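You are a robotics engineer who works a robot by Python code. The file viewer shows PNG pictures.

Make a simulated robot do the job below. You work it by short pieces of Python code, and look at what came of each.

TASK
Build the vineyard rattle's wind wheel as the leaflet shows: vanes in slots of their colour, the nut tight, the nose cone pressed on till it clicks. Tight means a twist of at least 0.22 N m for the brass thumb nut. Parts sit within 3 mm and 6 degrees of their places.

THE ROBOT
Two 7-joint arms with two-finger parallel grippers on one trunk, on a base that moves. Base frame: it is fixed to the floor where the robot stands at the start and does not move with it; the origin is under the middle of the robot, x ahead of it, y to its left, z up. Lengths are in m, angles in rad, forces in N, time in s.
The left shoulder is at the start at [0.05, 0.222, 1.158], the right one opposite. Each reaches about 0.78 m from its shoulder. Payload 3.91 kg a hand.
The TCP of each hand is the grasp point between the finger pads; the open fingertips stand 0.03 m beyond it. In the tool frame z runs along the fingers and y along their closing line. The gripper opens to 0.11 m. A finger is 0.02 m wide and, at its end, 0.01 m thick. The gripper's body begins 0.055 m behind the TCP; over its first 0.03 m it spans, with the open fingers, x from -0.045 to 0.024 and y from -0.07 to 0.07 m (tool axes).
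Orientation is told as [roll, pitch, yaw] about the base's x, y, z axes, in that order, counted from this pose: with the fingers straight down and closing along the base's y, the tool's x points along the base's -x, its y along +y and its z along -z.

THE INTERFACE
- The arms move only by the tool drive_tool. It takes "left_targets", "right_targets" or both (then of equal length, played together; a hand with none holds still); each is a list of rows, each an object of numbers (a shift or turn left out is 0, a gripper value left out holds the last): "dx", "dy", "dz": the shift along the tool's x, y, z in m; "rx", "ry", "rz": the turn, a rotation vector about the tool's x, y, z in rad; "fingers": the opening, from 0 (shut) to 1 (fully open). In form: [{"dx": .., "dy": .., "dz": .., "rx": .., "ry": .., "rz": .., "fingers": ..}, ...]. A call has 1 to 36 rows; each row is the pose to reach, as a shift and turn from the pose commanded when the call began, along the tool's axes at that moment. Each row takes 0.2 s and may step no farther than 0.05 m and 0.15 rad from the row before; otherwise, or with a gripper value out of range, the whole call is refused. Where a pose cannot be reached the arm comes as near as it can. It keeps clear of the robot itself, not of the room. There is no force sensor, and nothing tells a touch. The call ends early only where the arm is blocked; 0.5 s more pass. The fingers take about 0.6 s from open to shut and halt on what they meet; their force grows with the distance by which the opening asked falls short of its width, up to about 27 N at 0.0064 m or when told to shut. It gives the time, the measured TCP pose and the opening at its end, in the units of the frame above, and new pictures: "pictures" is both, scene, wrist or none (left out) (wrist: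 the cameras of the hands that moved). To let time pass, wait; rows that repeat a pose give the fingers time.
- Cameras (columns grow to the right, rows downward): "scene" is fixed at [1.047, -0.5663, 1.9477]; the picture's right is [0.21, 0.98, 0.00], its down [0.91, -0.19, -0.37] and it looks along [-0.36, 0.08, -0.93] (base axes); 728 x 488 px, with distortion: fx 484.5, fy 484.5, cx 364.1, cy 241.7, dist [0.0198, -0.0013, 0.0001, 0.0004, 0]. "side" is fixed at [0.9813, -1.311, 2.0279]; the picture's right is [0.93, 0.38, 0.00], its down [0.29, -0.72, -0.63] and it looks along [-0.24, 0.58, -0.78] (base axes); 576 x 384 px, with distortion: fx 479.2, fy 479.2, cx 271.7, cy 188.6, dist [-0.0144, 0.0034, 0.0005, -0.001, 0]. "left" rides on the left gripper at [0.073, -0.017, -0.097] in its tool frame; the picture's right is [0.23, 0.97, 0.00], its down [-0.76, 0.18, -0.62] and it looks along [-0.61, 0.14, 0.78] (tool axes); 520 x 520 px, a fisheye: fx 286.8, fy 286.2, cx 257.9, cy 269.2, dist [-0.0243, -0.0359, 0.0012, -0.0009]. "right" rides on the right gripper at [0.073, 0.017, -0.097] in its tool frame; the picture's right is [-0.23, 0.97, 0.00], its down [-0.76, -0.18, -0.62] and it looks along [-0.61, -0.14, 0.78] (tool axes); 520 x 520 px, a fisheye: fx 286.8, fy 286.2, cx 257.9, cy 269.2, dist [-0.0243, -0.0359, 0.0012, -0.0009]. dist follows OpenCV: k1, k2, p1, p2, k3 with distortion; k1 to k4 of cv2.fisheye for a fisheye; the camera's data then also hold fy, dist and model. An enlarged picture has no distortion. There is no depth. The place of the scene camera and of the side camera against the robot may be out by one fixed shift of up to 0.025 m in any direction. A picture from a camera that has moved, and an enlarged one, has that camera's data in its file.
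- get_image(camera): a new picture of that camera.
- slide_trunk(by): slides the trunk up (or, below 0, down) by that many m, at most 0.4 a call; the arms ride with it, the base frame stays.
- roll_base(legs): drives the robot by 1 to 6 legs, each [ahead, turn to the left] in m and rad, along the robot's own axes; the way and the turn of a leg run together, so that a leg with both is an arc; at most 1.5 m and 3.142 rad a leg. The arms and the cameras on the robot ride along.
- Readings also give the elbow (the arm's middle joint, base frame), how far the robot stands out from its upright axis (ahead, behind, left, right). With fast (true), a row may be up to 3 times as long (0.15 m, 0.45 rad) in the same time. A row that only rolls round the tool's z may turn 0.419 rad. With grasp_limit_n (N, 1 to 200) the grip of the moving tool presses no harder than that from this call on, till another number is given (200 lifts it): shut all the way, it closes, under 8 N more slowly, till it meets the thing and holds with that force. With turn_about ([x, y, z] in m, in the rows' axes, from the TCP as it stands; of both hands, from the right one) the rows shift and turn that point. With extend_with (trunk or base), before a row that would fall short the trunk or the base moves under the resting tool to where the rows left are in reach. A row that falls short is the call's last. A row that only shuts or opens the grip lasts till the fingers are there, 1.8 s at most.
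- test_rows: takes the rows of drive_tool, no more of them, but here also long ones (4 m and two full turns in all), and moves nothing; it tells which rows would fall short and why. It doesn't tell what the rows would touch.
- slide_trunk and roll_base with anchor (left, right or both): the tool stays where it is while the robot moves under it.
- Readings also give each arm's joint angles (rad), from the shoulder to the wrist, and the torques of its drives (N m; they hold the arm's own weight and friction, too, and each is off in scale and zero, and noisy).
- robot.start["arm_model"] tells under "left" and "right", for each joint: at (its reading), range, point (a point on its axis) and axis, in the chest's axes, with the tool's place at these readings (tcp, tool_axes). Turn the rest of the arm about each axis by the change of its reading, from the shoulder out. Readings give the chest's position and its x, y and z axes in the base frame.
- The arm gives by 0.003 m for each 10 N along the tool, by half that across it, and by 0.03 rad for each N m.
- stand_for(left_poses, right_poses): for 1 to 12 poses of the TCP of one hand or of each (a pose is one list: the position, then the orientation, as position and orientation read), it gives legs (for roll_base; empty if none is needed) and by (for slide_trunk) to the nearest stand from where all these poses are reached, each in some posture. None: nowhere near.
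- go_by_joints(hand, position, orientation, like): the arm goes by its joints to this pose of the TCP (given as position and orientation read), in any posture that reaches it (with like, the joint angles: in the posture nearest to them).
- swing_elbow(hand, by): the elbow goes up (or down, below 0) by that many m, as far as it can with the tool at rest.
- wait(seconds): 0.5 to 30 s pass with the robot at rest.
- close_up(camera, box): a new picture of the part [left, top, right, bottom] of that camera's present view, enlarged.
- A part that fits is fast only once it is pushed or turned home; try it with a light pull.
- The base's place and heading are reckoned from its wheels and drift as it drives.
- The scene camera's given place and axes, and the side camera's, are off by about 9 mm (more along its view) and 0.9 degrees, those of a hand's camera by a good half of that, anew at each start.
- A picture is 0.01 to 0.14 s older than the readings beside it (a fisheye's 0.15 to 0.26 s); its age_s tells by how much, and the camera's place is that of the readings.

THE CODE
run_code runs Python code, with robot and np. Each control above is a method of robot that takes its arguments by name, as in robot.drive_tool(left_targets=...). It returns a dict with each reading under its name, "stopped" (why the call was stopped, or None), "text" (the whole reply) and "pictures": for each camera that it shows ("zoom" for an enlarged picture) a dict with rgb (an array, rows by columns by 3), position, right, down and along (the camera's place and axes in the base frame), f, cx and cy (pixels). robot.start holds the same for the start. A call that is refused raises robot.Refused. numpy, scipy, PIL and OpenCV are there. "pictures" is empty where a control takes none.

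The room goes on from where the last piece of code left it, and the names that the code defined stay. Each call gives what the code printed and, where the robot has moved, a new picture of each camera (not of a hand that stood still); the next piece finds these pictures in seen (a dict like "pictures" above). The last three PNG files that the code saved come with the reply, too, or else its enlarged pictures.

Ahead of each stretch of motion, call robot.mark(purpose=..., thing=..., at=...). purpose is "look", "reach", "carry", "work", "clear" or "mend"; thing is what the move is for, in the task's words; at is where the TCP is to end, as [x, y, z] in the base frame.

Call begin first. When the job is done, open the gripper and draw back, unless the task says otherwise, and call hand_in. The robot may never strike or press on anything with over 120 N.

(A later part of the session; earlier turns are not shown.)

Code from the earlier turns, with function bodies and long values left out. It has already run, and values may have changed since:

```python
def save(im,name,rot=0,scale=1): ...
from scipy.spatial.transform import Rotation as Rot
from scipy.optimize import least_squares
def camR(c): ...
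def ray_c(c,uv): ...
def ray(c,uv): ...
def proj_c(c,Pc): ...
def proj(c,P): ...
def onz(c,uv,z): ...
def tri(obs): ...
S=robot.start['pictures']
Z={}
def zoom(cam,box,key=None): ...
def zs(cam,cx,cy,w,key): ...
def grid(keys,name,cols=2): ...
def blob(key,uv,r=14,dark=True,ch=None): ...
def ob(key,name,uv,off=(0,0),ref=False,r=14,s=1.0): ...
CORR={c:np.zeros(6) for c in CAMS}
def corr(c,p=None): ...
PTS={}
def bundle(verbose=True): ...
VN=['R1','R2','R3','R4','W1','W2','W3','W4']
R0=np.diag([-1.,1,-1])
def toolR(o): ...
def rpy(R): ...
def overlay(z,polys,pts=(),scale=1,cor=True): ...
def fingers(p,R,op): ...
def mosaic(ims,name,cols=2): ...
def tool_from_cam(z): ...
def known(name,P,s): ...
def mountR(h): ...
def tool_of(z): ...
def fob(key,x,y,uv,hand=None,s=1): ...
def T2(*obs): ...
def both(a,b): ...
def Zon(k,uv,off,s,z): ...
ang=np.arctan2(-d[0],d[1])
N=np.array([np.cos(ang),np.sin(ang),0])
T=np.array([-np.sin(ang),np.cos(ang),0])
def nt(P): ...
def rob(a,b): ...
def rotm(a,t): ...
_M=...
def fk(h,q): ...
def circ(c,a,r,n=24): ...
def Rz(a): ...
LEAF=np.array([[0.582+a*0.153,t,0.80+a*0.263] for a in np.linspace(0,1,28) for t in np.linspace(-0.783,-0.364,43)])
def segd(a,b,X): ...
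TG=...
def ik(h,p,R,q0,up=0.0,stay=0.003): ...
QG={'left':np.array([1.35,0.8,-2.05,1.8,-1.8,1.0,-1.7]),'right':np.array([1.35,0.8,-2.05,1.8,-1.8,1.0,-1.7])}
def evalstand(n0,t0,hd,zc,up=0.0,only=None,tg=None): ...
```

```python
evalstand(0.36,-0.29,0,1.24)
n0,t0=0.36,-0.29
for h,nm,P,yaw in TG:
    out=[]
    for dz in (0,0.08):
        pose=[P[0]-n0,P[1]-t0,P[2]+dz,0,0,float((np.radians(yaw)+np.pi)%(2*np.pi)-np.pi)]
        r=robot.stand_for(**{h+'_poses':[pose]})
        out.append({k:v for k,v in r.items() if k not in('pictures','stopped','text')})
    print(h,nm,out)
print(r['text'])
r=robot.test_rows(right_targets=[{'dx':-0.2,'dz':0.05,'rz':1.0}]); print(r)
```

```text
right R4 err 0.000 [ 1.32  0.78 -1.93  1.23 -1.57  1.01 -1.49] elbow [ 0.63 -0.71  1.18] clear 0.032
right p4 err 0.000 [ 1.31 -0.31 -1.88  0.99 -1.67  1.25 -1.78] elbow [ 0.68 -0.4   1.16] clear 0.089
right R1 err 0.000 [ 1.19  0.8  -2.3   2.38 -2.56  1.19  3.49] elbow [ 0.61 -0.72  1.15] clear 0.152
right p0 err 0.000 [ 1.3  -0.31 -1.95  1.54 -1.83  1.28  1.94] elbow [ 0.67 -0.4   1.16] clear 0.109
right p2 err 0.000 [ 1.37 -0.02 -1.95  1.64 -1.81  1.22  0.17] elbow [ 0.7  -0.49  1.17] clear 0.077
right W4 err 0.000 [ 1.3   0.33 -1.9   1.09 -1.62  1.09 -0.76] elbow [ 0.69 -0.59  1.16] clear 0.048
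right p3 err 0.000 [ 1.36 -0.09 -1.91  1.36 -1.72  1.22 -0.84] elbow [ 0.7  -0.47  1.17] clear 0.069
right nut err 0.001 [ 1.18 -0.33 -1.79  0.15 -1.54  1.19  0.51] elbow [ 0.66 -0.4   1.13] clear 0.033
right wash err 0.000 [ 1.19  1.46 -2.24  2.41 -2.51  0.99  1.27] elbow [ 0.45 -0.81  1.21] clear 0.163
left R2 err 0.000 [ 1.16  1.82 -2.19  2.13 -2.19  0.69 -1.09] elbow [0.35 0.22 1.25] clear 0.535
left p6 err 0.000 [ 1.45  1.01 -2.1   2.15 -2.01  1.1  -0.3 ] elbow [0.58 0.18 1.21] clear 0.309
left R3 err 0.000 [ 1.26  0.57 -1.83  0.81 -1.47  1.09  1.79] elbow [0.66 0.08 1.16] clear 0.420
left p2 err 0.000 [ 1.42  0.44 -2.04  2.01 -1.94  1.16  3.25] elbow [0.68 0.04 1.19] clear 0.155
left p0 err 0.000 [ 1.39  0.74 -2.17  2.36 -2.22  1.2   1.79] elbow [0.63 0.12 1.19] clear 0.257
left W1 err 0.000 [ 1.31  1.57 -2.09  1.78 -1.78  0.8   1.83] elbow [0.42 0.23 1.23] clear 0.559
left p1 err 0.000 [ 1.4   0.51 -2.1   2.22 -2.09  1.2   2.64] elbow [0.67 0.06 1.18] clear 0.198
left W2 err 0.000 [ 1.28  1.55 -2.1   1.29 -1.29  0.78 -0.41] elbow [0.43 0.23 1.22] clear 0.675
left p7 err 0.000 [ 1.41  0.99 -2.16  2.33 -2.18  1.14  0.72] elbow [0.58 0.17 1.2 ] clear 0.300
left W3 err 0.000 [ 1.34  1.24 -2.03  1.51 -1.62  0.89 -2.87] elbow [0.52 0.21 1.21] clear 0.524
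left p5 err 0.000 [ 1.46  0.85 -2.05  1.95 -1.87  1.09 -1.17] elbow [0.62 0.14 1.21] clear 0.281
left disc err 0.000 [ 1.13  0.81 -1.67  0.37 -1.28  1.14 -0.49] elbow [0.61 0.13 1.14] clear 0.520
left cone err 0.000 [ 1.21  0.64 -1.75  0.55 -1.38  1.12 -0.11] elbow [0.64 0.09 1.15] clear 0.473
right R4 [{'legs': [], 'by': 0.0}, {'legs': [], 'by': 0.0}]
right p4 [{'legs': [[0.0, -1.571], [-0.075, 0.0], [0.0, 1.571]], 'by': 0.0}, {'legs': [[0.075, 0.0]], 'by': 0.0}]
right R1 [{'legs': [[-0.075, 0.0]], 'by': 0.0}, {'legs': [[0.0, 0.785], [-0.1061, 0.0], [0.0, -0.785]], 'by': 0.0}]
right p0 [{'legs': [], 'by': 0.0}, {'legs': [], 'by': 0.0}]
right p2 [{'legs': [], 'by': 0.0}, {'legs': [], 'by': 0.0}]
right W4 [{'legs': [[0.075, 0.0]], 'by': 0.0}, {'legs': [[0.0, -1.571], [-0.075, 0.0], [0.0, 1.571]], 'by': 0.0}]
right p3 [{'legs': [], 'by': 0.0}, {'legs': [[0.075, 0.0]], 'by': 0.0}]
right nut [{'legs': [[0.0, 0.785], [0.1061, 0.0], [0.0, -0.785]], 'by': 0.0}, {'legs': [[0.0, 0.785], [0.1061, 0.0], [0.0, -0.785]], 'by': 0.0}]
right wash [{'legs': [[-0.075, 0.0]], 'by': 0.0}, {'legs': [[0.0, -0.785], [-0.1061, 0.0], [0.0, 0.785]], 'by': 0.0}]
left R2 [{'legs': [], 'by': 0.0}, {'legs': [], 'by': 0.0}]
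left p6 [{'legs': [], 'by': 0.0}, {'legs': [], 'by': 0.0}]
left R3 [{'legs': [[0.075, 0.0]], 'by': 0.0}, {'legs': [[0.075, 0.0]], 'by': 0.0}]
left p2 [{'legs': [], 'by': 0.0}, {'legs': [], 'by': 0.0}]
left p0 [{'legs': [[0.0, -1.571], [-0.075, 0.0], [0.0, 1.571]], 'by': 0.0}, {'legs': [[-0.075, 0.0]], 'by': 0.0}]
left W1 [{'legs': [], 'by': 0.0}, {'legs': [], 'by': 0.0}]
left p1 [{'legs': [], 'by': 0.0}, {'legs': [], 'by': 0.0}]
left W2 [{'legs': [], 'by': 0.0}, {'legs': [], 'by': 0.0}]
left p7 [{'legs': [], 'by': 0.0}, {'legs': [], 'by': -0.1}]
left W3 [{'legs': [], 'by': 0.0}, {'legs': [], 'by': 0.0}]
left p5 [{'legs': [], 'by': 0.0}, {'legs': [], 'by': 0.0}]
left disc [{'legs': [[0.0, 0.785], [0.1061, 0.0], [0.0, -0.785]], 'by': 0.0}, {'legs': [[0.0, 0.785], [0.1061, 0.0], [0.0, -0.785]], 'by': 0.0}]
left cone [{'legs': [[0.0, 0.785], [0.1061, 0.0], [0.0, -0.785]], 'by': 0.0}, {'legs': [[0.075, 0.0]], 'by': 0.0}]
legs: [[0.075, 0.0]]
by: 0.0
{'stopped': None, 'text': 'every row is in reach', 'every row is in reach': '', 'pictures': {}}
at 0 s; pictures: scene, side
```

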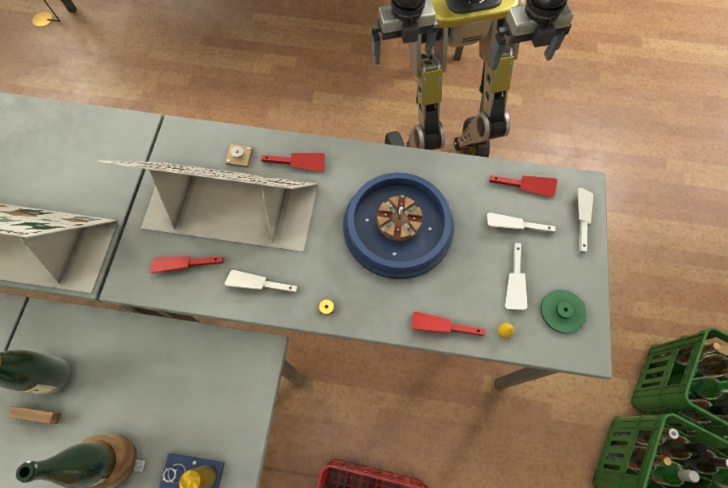

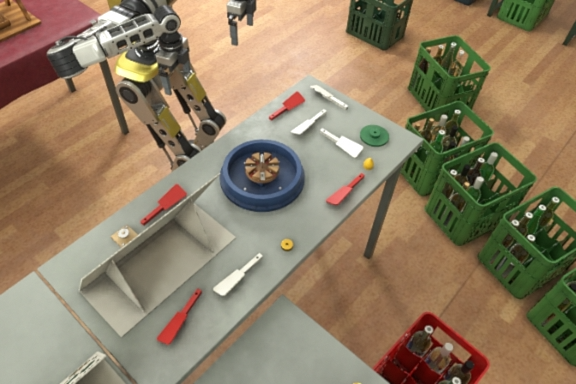

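```python
def P3(*obs):
    P,e=tri([(corr(Z[k]),uv) for k,uv in obs]); return nt(P),e
def PZ(k,uv,z): return nt(onz(corr(Z[k]),uv,z)[0])
print('R1 top corners',P3(('scR1',(165,210)),('sdR1',(143,296))),P3(('scR1',(159.5,238)),('sdR1',(160,314))))
print('R1 bottom corner',P3(('scR1',(163,253)),('sdR1',(166,324))))
print('R1 blade corners',P3(('scR1',(353,196)),('sdR1',(253,172))),P3(('scR1',(347,280)),('sdR1',(301,222))))
print('R1 blade tip',PZ('scR1',(566,255),0.815))
print('W3 top',[PZ('scW3',uv,0.8134) for uv in [(356,24),(391,27),(349,217),(385,217)]])
print('slot floor p4 outer',P3(('schub',(313,412)),('sidehub',(396,275))),P3(('schub',(362,417)),('sidehub',(424,276))))
print('slot floor p3 inner',P3(('schub',(299,272)),('sidehub',(271,251))),P3(('schub',(315,291)),('sidehub',(313,251))))
print('stud base',P3(('schub',(359,252)),('sidehub',(290,205))))
hub=np.mean([PTS['p%d'%k] for k in range(8)],axis=0); print('hub',nt(hub),[np.round(np.degrees(np.arctan2(*(nt(PTS['p%d'%k])-nt(hub))[[1,0]])),1) for k in range(8)],[np.round(np.linalg.norm(PTS['p%d'%k]-hub),4) for k in range(8)])
def W3(p): p=np.array(p,float); return p[...,0:1]*N+p[...,1:2]*T+p[...,2:3]*np.array([0,0,1.])
def ring(c,r,z,n=48): return [W3([c[0]+r*np.cos(a),c[1]+r*np.sin(a),z]) for a in np.linspace(0,2*np.pi,n+1)]
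HUB=np.array([0.6733,-0.1399])
zoom('scene',[310,165,490,285],'scdish')
def slots(zf,w=0.014,r0=0.021,r1=0.054):
    L=[]
    for k in range(8):
        a=k*np.pi/4; e=np.array([np.cos(a),np.sin(a)]); f=np.array([-e[1],e[0]])
        L.append([W3([*(HUB+e*r+f*s),zf]) for r,s in [(r0,-w/2),(r1,-w/2),(r1,w/2),(r0,w/2),(r0,-w/2)]])
    return L
pl=slots(0.851)+[ring(HUB,0.055,0.851),ring(HUB,0.11,0.851),ring(HUB,0.125,0.851),ring(HUB,0.004,0.911)]
mosaic([overlay(Z['schub'],pl,scale=1.2),overlay(Z['sidehub'],pl,scale=1.5),overlay(Z['scdish'],pl,scale=1.2),overlay(Z['sddish'],pl,scale=1.5)],'a.png')
```

```text
R1 top corners (array([ 0.5264, -0.5252,  0.8122]), [0.0005, 0.0005]) (array([ 0.5385, -0.5254,  0.8093]), [0.0006, 0.0006])
R1 bottom corner (array([ 0.5407, -0.5249,  0.802 ]), [0.0001, 0.0001])
R1 blade corners (array([ 0.5138, -0.4463,  0.822 ]), [0.0005, 0.0005]) (array([ 0.5448, -0.4446,  0.8074]), [0.0, 0.0])
R1 blade tip [ 0.5237 -0.3551  0.815 ]
W3 top [array([0.6791, 0.1545, 0.8134]), array([0.6783, 0.168 , 0.8134]), array([0.7586, 0.1546, 0.8134]), array([0.7566, 0.1682, 0.8134])]
slot floor p4 outer (array([ 0.7307, -0.1478,  0.8669]), [0.0021, 0.0021]) (array([ 0.7268, -0.1324,  0.8522]), [0.0004, 0.0004])
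slot floor p3 inner (array([ 0.6809, -0.1571,  0.8491]), [0.0001, 0.0001]) (array([ 0.6916, -0.151 ,  0.8547]), [0.0024, 0.0024])
stud base (array([ 0.6732, -0.1399,  0.8523]), [0.0001, 0.0001])
hub [ 0.6735 -0.14    0.8627] [np.float64(179.9), np.float64(-135.3), np.float64(-90.1), np.float64(-45.1), np.float64(-0.3), np.float64(44.8), np.float64(90.0), np.float64(134.8)] [np.float64(0.0349), np.float64(0.035), np.float64(0.035), np.float64(0.0349), np.float64(0.0351), np.float64(0.0349), np.float64(0.0349), np.float64(0.0352)]
at 0 s; pictures: a.png
```

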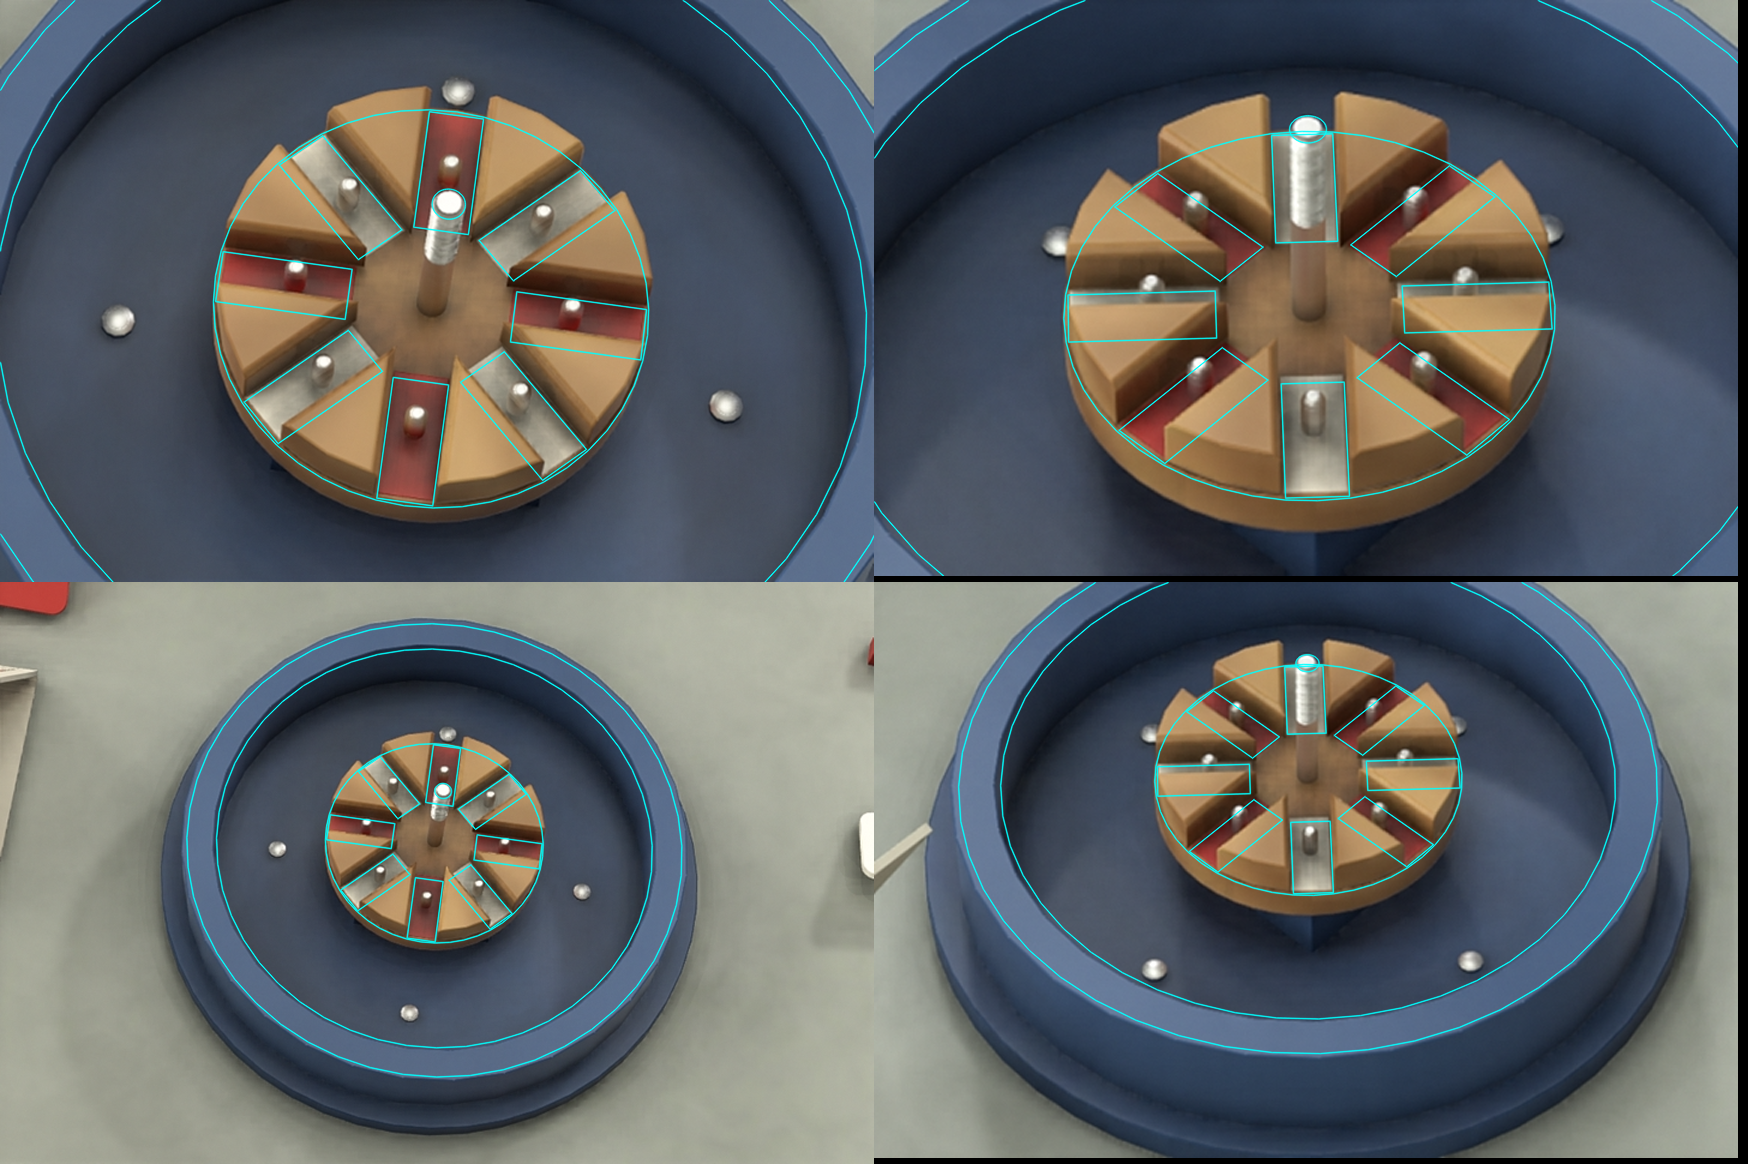

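```python
cre={'R1':(431,262),'R2':(436,261),'R3':(290,222),'R4':(292,228),'W1':(300,224),'W2':(382,186),'W3':(345,305),'W4':(302,220)}
VA={}
ZT=0.8014
def vane_model(hole,a):
    e=np.array([np.cos(a),np.sin(a),0]); f=np.array([-e[1],e[0],0]); h=np.array(hole)
    top=[W3(h+e*x+f*y) for x,y in [(0.065,-0.007),(-0.015,-0.007),(-0.015,0.007),(0.065,0.007)]]
    return [top,ring(h,0.0035,h[2],16)]
ims=[]
for k in VN:
    h=nt(PTS[k]); c=PZ('sc'+k,cre[k],0.8134); a=np.arctan2(c[1]-h[1],c[0]-h[0])+np.radians(3.8)
    VA[k]=(h,a); print(k,h,np.round(np.degrees(a),1),np.linalg.norm(c-h))
    ims.append(overlay(Z['sc'+k],vane_model(h,a)))
mosaic(ims[:4],'a.png');mosaic(ims[4:],'b.png')
# what stands behind the robot
sd0=corr(S['side']); print('red table',nt(onz(sd0,[(88,22),(0,100)],0.8)),'its leg',nt(onz(sd0,[(125,133)],0)))
print('table legs',nt(onz(sd0,[(370,255)],0)),nt(onz(corr(S['left']),[(300,143)],0)),nt(onz(corr(S['right']),[(370,148),(120,122),(102,124)],0)))
```

```text
R1 [ 0.5324 -0.5104  0.8134] 92.6 0.10014995431467927
R2 [0.504  0.0974 0.8134] 87.5 0.09992082086039986
R3 [0.9121 0.0763 0.8134] -91.0 0.10089153666002491
R4 [ 0.8316 -0.571   0.8134] -75.4 0.09904036086771426
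W1 [0.6259 0.2362 0.8134] -90.0 0.09868773665838067
W2 [0.6607 0.3216 0.8134] 177.7 0.09923558639675523
W3 [0.6935 0.161  0.8134] 0.0 0.10039465345666575
W4 [ 0.8755 -0.3762  0.8134] -91.0 0.10009485787474544
red table [[-0.5274 -0.0049  0.8   ]
 [-0.3209 -0.5358  0.8   ]] its leg [[-0.6242  0.0477  0.    ]]
table legs [[0.9281 0.3471 0.    ]] [[0.4793 0.3266 0.    ]] [[ 0.4885  0.3305  0.    ]
 [ 0.4806 -0.7647  0.    ]
 [ 0.4822 -0.861   0.    ]]
at 0 s; pictures: a.png, b.png
```

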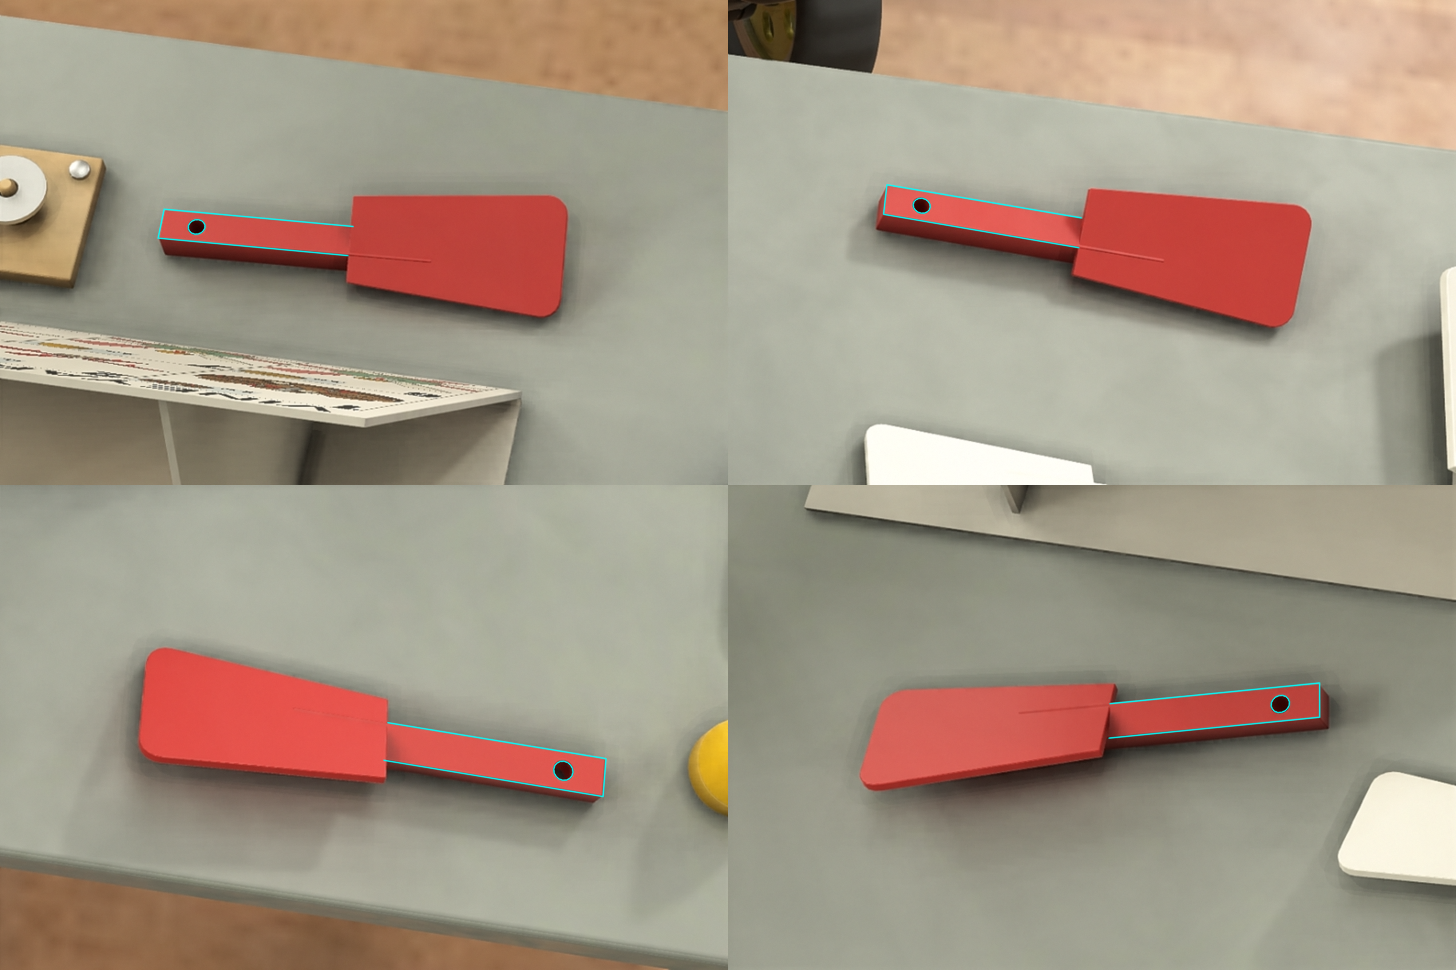

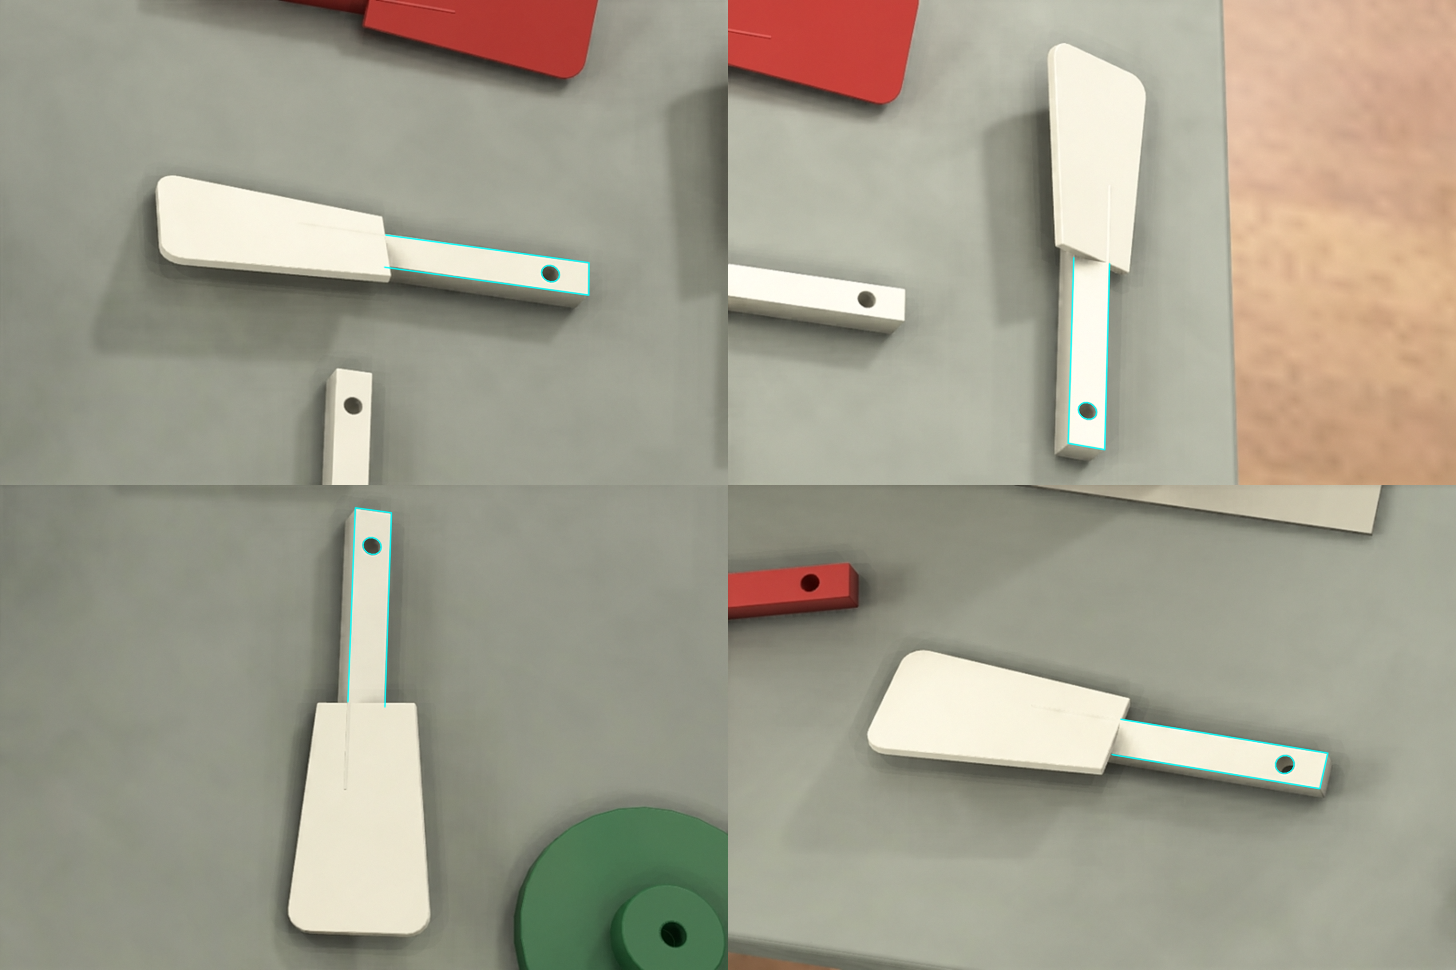

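```python
from scipy.optimize import fsolve
def legs_end(x,y,th,legs):
    for L,a in legs:
        if abs(a)<1e-9: x+=L*np.cos(th);y+=L*np.sin(th)
        else: r=L/a; x+=r*(np.sin(th+a)-np.sin(th)); y-=r*(np.cos(th+a)-np.cos(th))
        th+=a
    return x,y,th
th0=-ang
def mk(v): return [[0.04,float(v[0])],[float(v[1]),0.0],[0.06,float(-th0-v[0])]]
v=fsolve(lambda v:np.array(legs_end(0,0,th0,mk(v))[:2])-[0.28,-0.32],[-1.2,0.3]); print(mk(v))
def gp(k):
    h,a=VA[k]; return np.array([h[0]+0.045*np.cos(a),h[1]+0.045*np.sin(a),ZT+0.0325])
def show(r,keys=None):
    print(r['text'] if keys is None else '\n'.join(l for l in r['text'].split('\n') if any(k in l for k in keys)))
    if r['stopped']: print('STOPPED',r['stopped'])
robot.mark(purpose='reach',thing='red vane',at=[float(a) for a in W3(gp('R1'))])
r=robot.slide_trunk(by=0.08); show(r)
r=robot.roll_base(legs=mk(v)); show(r); LAST=r
```

```text
[[0.04, -1.3278214191159823], [0.3420085772834348, 0.0], [0.06, 0.9692314328637789]]
time: 1.6
left_position: [0.397, -0.0801, 1.2291]
left_orientation: [0.001, 0.0, 0.001]
left_opening: 0.1101
left_joint angles: [2.009, -0.033, -1.504, 1.278, -1.161, 1.738, -1.782]
left_joint torques: [11.98, 1.99, 5.52, -2.59, 0.1, 0.1, 0.03]
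left_elbow: [0.3164, 0.1926, 1.3642]
right_position: [0.2712, -0.3004, 1.1595]
right_orientation: [0.001, 0.001, -0.001]
right_opening: 0.11
right_joint angles: [-0.166, 1.777, 0.576, 2.363, -1.136, 1.7, -2.243]
right_joint torques: [4.56, 7.56, 4.73, -2.34, 0.12, 0.1, -0.04]
right_elbow: [0.08, -0.5136, 1.3036]
trunk travel left (down, up): [-0.48, 0.002]
robot x, y, heading: [-0.002, -0.0, -0.001]
stands out: [0.441, 0.293, 0.293, 0.58]
chest position: [0.0002, -0.0002, 1.2365]
chest axes: [[1.0, 0.0, -0.0002], [0.0, 1.0, 0.0001], [0.0002, -0.0001, 1.0]]
time: 11.4
left_position: [0.1394, -0.7528, 1.2293]
left_orientation: [-0.001, -0.001, -1.313]
left_opening: 0.1101
left_joint angles: [2.011, -0.033, -1.504, 1.276, -1.161, 1.738, -1.782]
left_joint torques: [11.79, 2.68, 5.3, -2.39, 0.04, 0.03, 0.05]
left_elbow: [0.3832, -0.6077, 1.3622]
right_position: [-0.1056, -0.6875, 1.16]
right_orientation: [0.001, -0.001, -1.314]
right_opening: 0.11
right_joint angles: [-0.164, 1.778, 0.576, 2.363, -1.134, 1.7, -2.243]
right_joint torques: [4.23, 7.11, 4.42, -2.2, 0.04, 0.01, -0.04]
right_elbow: [-0.3576, -0.5543, 1.3065]
trunk travel left (down, up): [-0.478, 0.004]
robot x, y, heading: [0.1172, -0.3503, -1.31]
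stands out: [0.44, 0.293, 0.293, 0.579]
chest position: [0.1162, -0.3502, 1.2369]
chest axes: [[0.2547, -0.967, 0.0], [0.967, 0.2547, 0.0], [0.0, 0.0, 1.0]]
stopped in leg 2: the robot was blocked (the scanner: something stands in the base's way); the commanded pose is now the measured one
STOPPED stopped in leg 2: the robot was blocked (the scanner: something stands in the base's way); the commanded pose is now the measured one
at 11 s; pictures: scene, right, left, side
```

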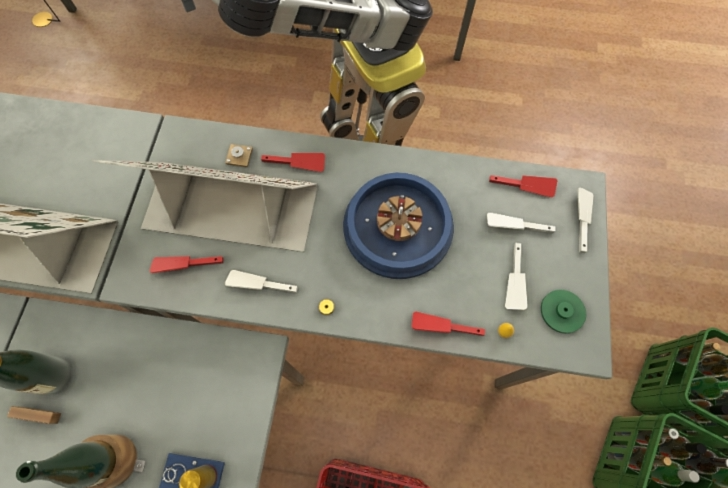

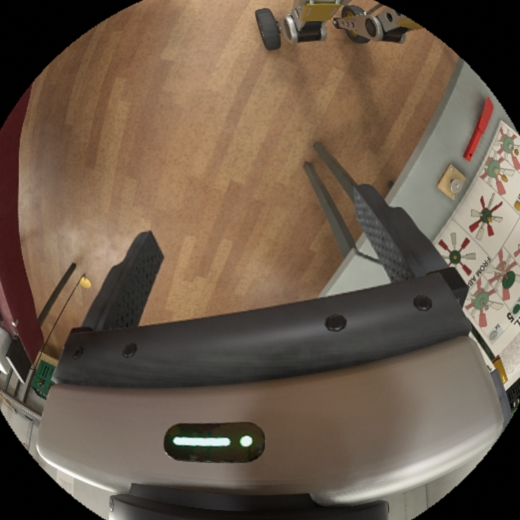

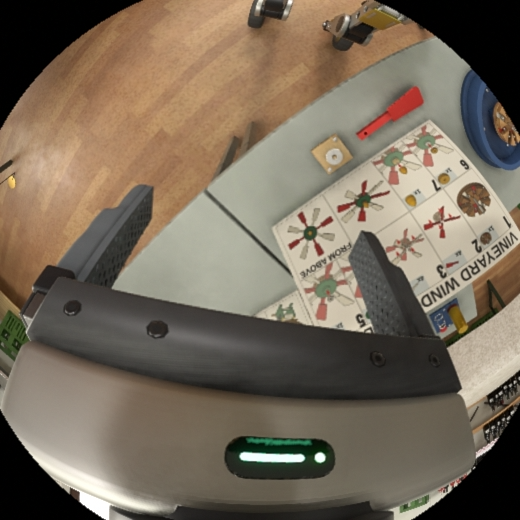

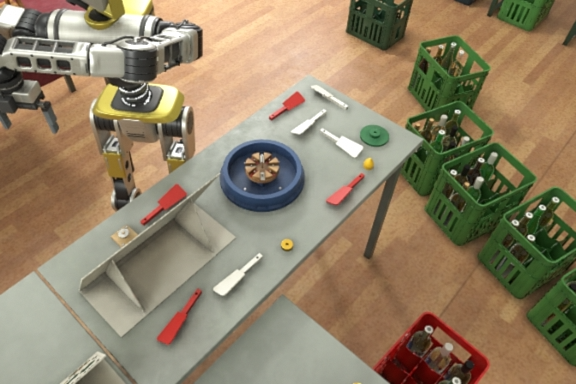

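```python
print(nt([0.1172,-0.3503,0]),np.degrees(-1.31-ang))
zoom('left',[395,110,520,235],'t1'); zoom('left',[420,170,520,270],'t2')
mosaic([np.rot90(overlay(Z[k],[],scale=1.7),2) for k in ['t1','t2']],'a.png')
zoom('scene',[300,30,480,150],'t3'); zoom('side',[70,80,250,200],'t4'); zoom('left',[240,0,440,130],'t5');zoom('right',[240,0,440,130],'t6')
mosaic([overlay(Z['t3'],[],scale=1.2),overlay(Z['t4'],[],scale=1.5),overlay(Z['t5'],[],scale=1.5),overlay(Z['t6'],[],scale=1.5)],'b.png')
```

```text
[ 0.2327 -0.2869  0.    ] -54.51177837423238
at 11 s; pictures: a.png, b.png
```

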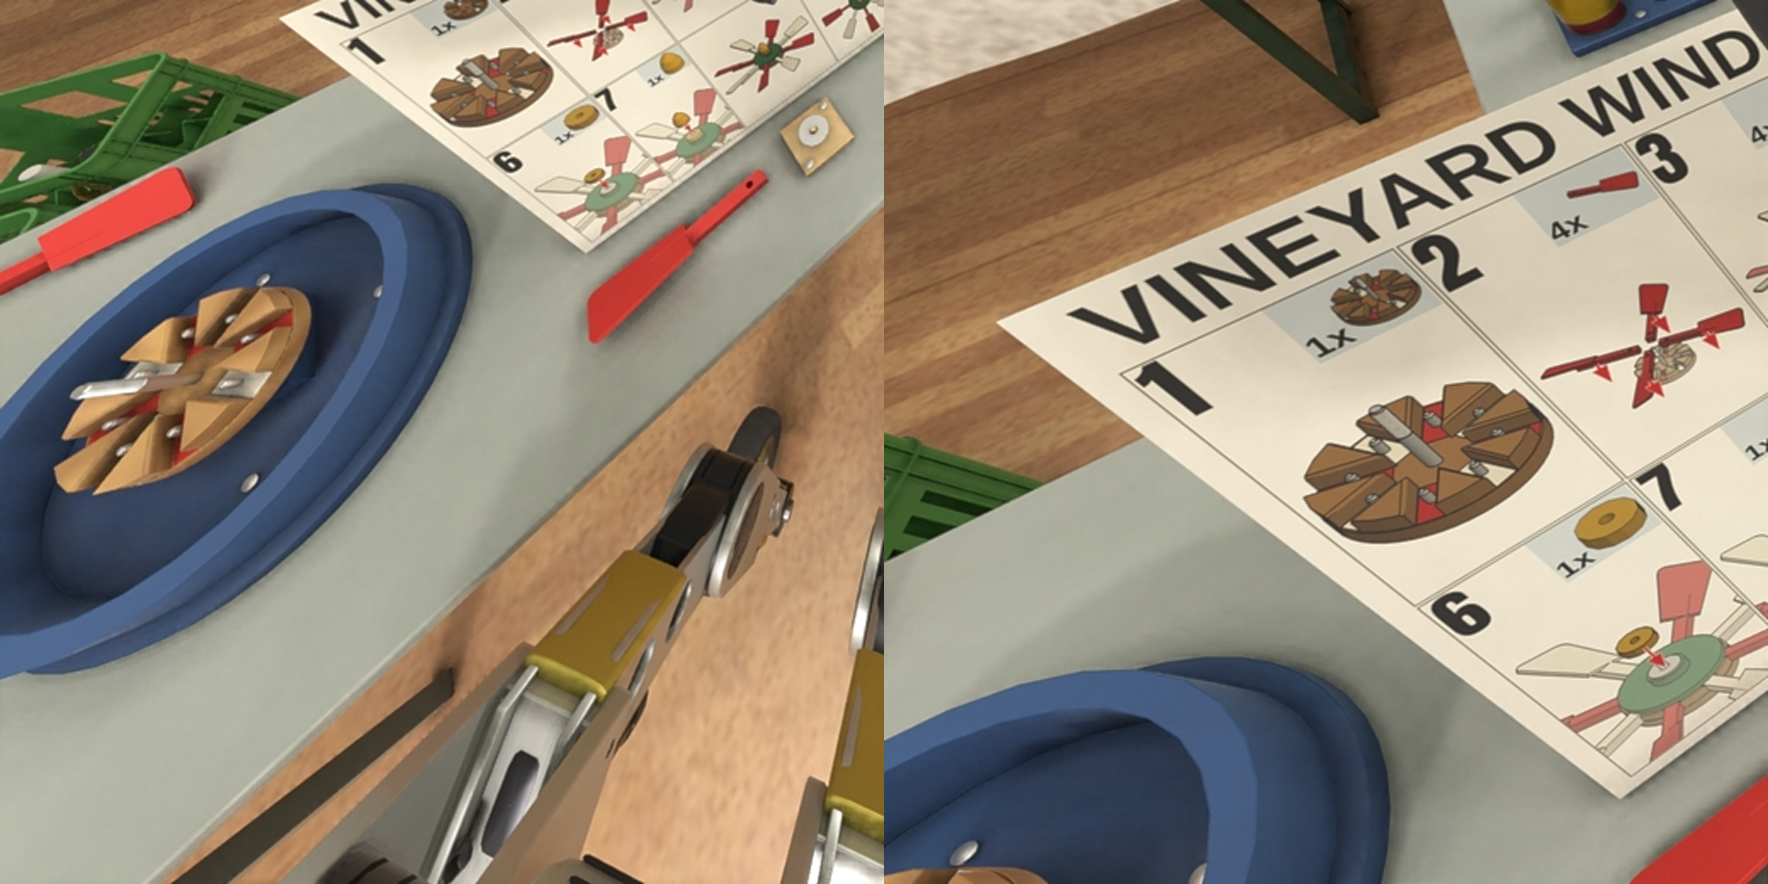

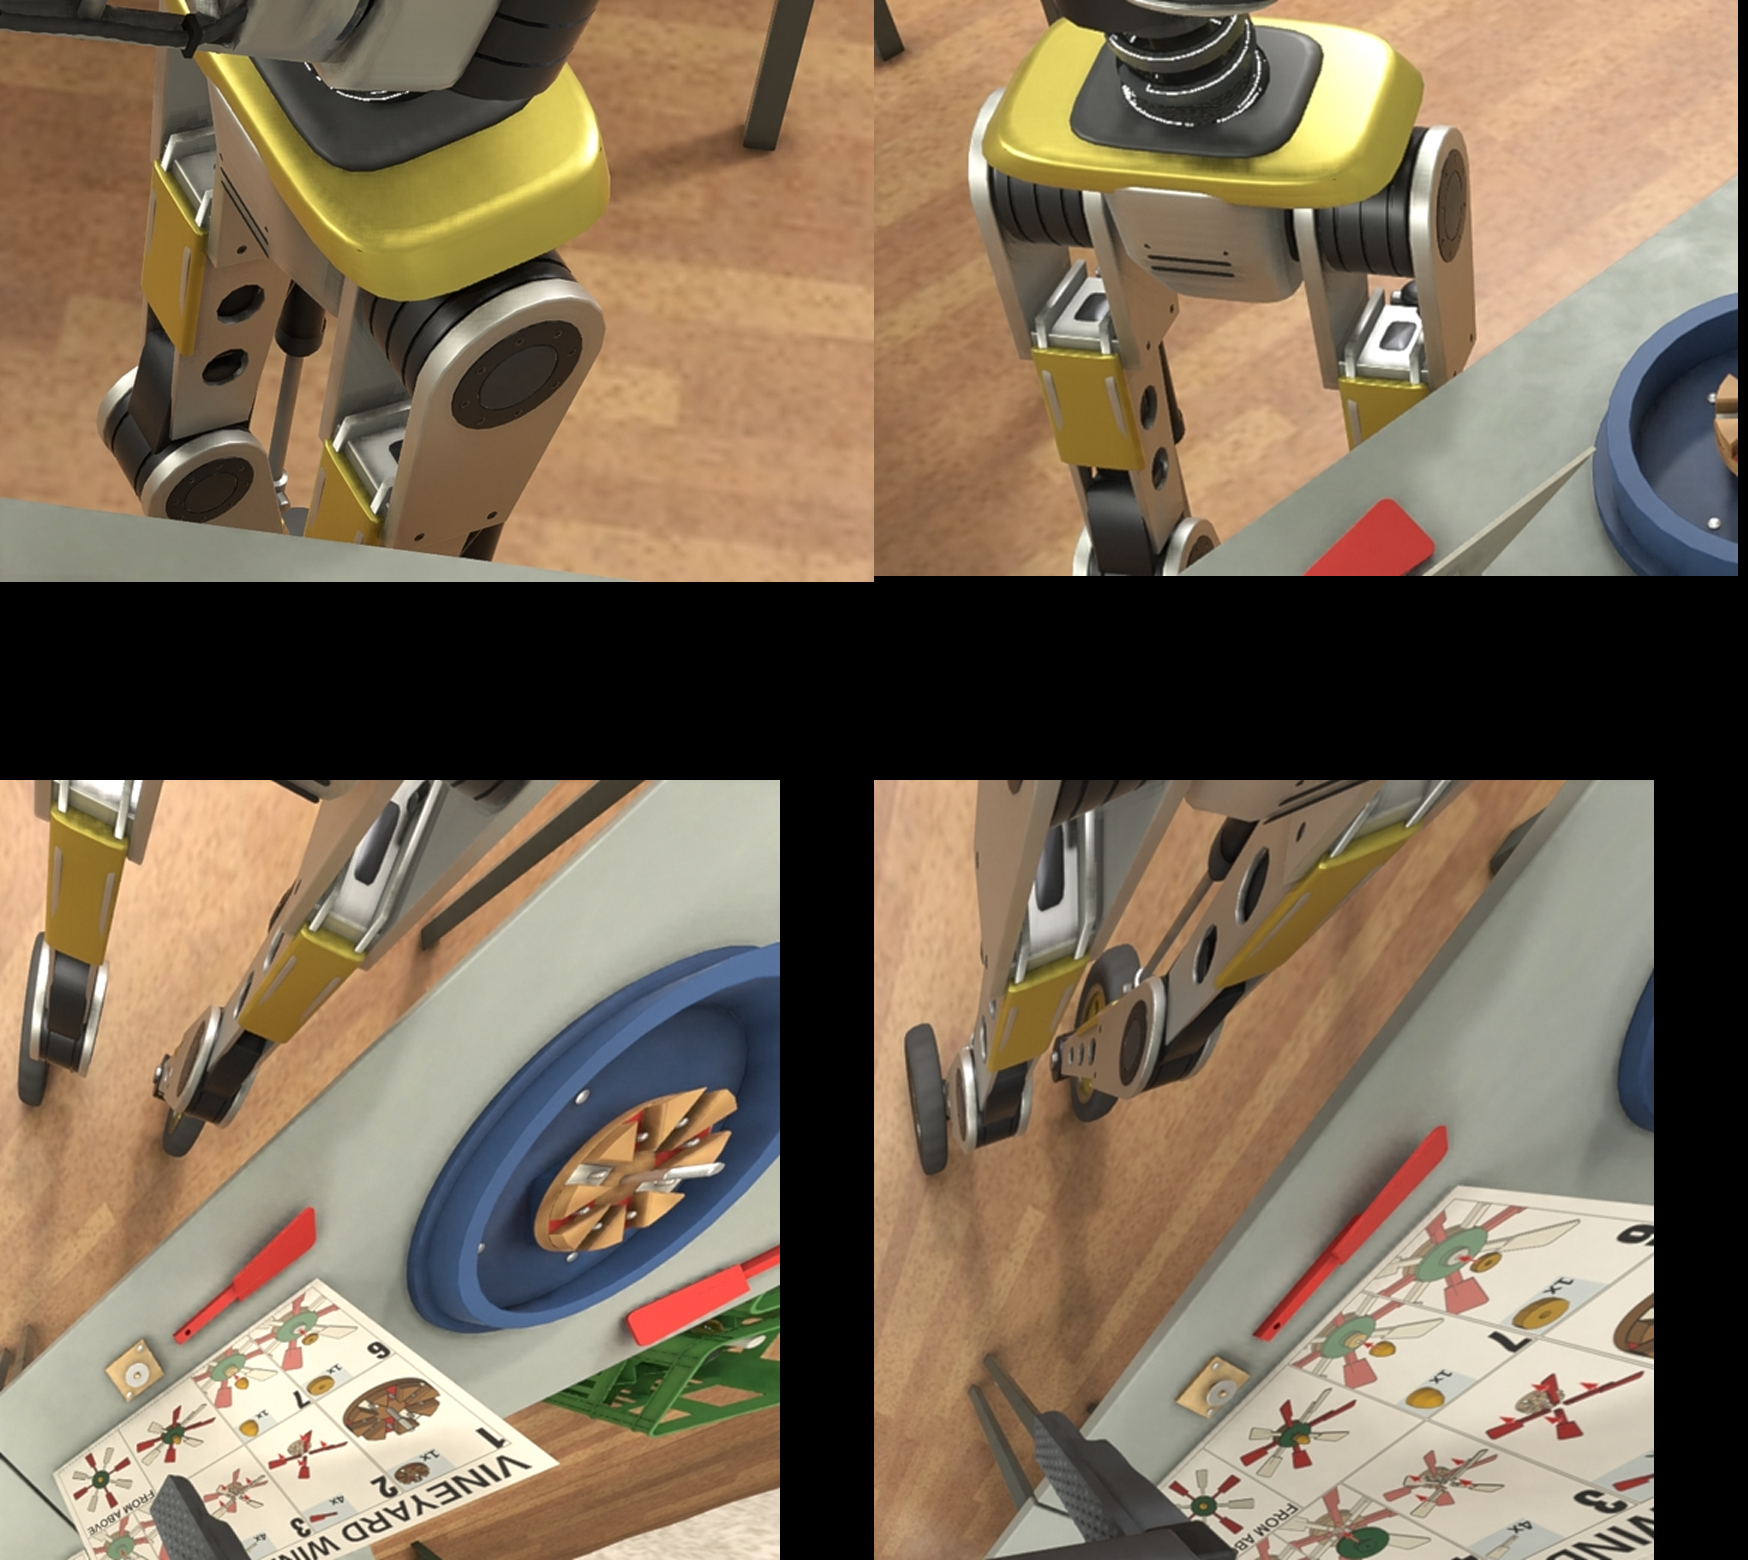

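```python
def rob(a,b):
    P,e=T2(('t3',a,(0,0),1.2),('t4',b,(874,0),1.5)); q=Rz(1.31)@(P-[0.1172,-0.3503,0]); return nt(P),q,e
print('rear screw',rob((492,516),(1472,338)))
print('hip centre',rob((517,372),(1450,207)))
print('R thigh plate corner',rob((207,235),(1127,358)))
print('R knee inner',rob((209,490),(1197,550)))
print('L plate inner corner',rob((327,441),(1340,378)))
```

```text
rear screw (array([ 0.3511, -0.1638,  0.7185]), array([-0.0315,  0.1679,  0.7185]), [0.0003, 0.0003])
hip centre (array([ 0.3458, -0.1605,  0.8515]), array([-0.0372,  0.1655,  0.8515]), [0.0011, 0.0011])
R thigh plate corner (array([ 0.1888, -0.3649,  0.738 ]), array([ 0.038 , -0.0811,  0.738 ]), [0.0029, 0.0029])
R knee inner (array([ 0.2169, -0.368 ,  0.5189]), array([ 0.0568, -0.06  ,  0.5189]), [0.0077, 0.0077])
L plate inner corner (array([ 0.3251, -0.269 ,  0.7372]), array([0.0391, 0.0857, 0.7372]), [0.0002, 0.0002])
at 11 s; pictures: none, as the robot has not moved
```

```python
OD=np.zeros(3)   # world = Rz(OD[2]) @ read + OD[:2]
def corr(c,p=None,od=None):
    p=CORR[c['cam']] if p is None else p
    R=camR(c); R2=R@Rot.from_rotvec(p[3:]).as_matrix(); pos=c['position']+R@p[:3]
    if c['cam'] in('left','right'):
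        o=c.get('od',np.zeros(3)) if od is None else od
        Q=Rz(o[2]); pos=Q@pos+np.array([o[0],o[1],0]); R2=Q@R2
    d=dict(c); d['position']=pos; d['right'],d['down'],d['along']=R2.T
    return d
def zoom(cam,box,key=None):
    r=robot.close_up(camera=cam,box=[int(round(b)) for b in box]); z=r['pictures']['zoom']; z['cam']=cam; z['od']=OD.copy()
    if key: Z[key]=z
    return z
def full(cam,key=None):
    z=robot.get_image(camera=cam)['pictures'][cam]; z['cam']=cam; z['od']=OD.copy()
    if key: Z[key]=z
    return z
def zat(cam,P,w,key,f=None):
    f=f or (full(cam) if cam in('left','right') else S[cam]); uv=proj(corr(f),np.array(P))[0]
    return zs(cam,uv[0],uv[1],w,key)
fl=full('left')
zat('left',(PTS['R1']+PTS['wash'])/2,86,'A1',fl); zat('left',PTS['p0'],60,'A2',fl)
allp=[PTS[n] for n in PTS if n[0]!='F']
mosaic([overlay(Z[k],[],allp,scale=1.5) for k in ['A1','A2']],'a.png')
```

```text
at 11 s; pictures: a.png
```

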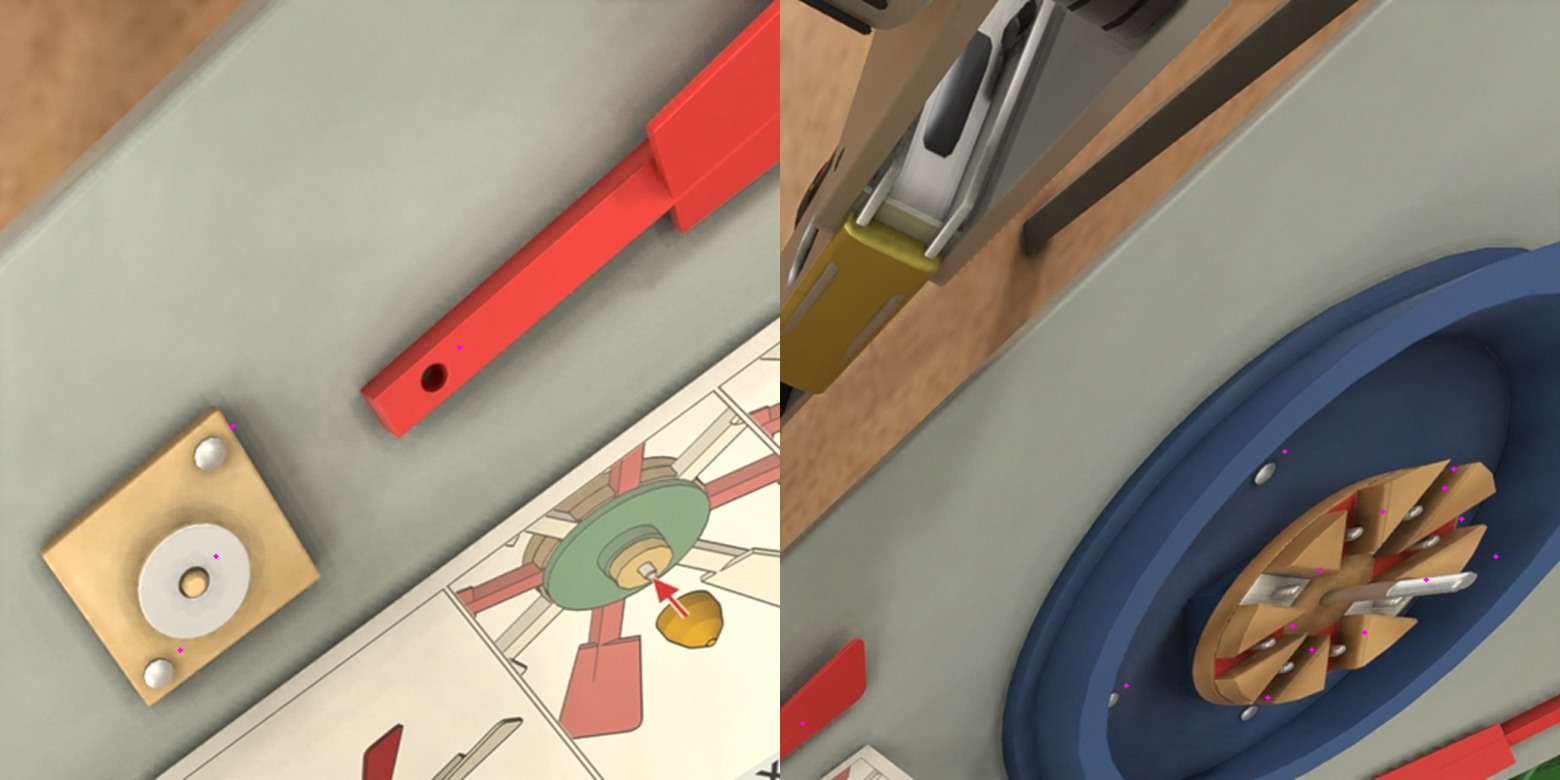

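```python
def solve_od(obs,prior=None,ps=(0.02,0.02,0.03),verbose=True):
    prior=OD.copy() if prior is None else prior
    def f(x):
        res=[]
        for k,P,uv in obs:
            c=corr(Z[k],od=x); d=ray(c,uv)[0]; res.append(np.cross(P-c['position'],d)/0.0006)
        res.append((x-prior)/ps); return np.concatenate(res)
    s=least_squares(f,prior,x_scale=0.001)
    if verbose: print('OD',s.x,'res mm',np.round(np.linalg.norm(s.fun[:-3].reshape(-1,3),axis=1)*0.6,2))
    return s.x
def m2(uv,off=(0,0),s=1.5): return (np.array(uv,float)-off+0.5)/s-0.5
o=[('A1',PTS['R1'],m2((433,377))),('A1',PTS['wash'],m2((194,581))),('A1',PTS['wr1'],m2((210,453))),('A1',PTS['wr2'],m2((158,674))),('A2',PTS['dN'],m2((1265,473),(780,0))),('A2',PTS['dF'],m2((1248,713),(780,0))),('A2',PTS['stud'],m2((1470,579),(780,0)))]
OD=solve_od(o)
def r2w(p): return Rz(OD[2])@np.array(p)+[OD[0],OD[1],0]
def w2r(p): return Rz(-OD[2])@(np.array(p)-[OD[0],OD[1],0])
def base_nt(r):
    x,y,h=r['robot x, y, heading']; p=nt(r2w([x,y,0])); return p[0],p[1],h+OD[2]-ang
b=base_nt(LAST); print(b,np.degrees(b[2]))
```

```text
OD [-0.0025  0.0071  0.005 ] res mm [0.28 0.19 0.06 0.43 0.4  0.68 0.73]
(np.float64(0.22926846950173888), np.float64(-0.2799069622413132), np.float64(-0.9463705323008486)) -54.22303735638777
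at 11 s; pictures: none, as the robot has not moved
```

```python
robot.mark(purpose='reach',thing='red vane',at=[float(a) for a in w2r(W3(gp('R4')))])
r=robot.roll_base(legs=[[0.0,float(-b[2]-0.52)],[0.12,0.52]]); show(r); LAST=r
b=base_nt(LAST); print(b,np.degrees(b[2]))
```

```text
time: 16.5
left_position: [0.3874, -0.7017, 1.2306]
left_orientation: [0.0, 0.002, -0.725]
left_opening: 0.1101
left_joint angles: [2.011, -0.033, -1.504, 1.276, -1.161, 1.74, -1.782]
left_joint torques: [11.83, 2.53, 5.27, -2.47, 0.03, 0.02, 0.07]
left_elbow: [0.5109, -0.447, 1.3648]
right_position: [0.1472, -0.783, 1.1601]
right_orientation: [-0.001, -0.001, -0.725]
right_opening: 0.11
right_joint angles: [-0.164, 1.778, 0.576, 2.363, -1.133, 1.7, -2.243]
right_joint torques: [4.04, 7.29, 4.5, -2.12, 0.04, 0.0, -0.03]
right_elbow: [-0.136, -0.8122, 1.3062]
trunk travel left (down, up): [-0.478, 0.004]
robot x, y, heading: [0.1452, -0.3767, -0.73]
stands out: [0.44, 0.293, 0.293, 0.579]
chest position: [0.1445, -0.3803, 1.236]
chest axes: [[0.7491, -0.6625, 0.0], [0.6625, 0.7491, 0.0], [0.0, 0.0, 1.0]]
stopped in leg 2: the robot was blocked (the scanner: something stands in the base's way); the commanded pose is now the measured one
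STOPPED stopped in leg 2: the robot was blocked (the scanner: something stands in the base's way); the commanded pose is now the measured one
(np.float64(0.2648272621597086), np.float64(-0.294621997569423), np.float64(-0.3663705323008485)) -20.99148523880002
at 16 s; pictures: scene, right, left, side
```

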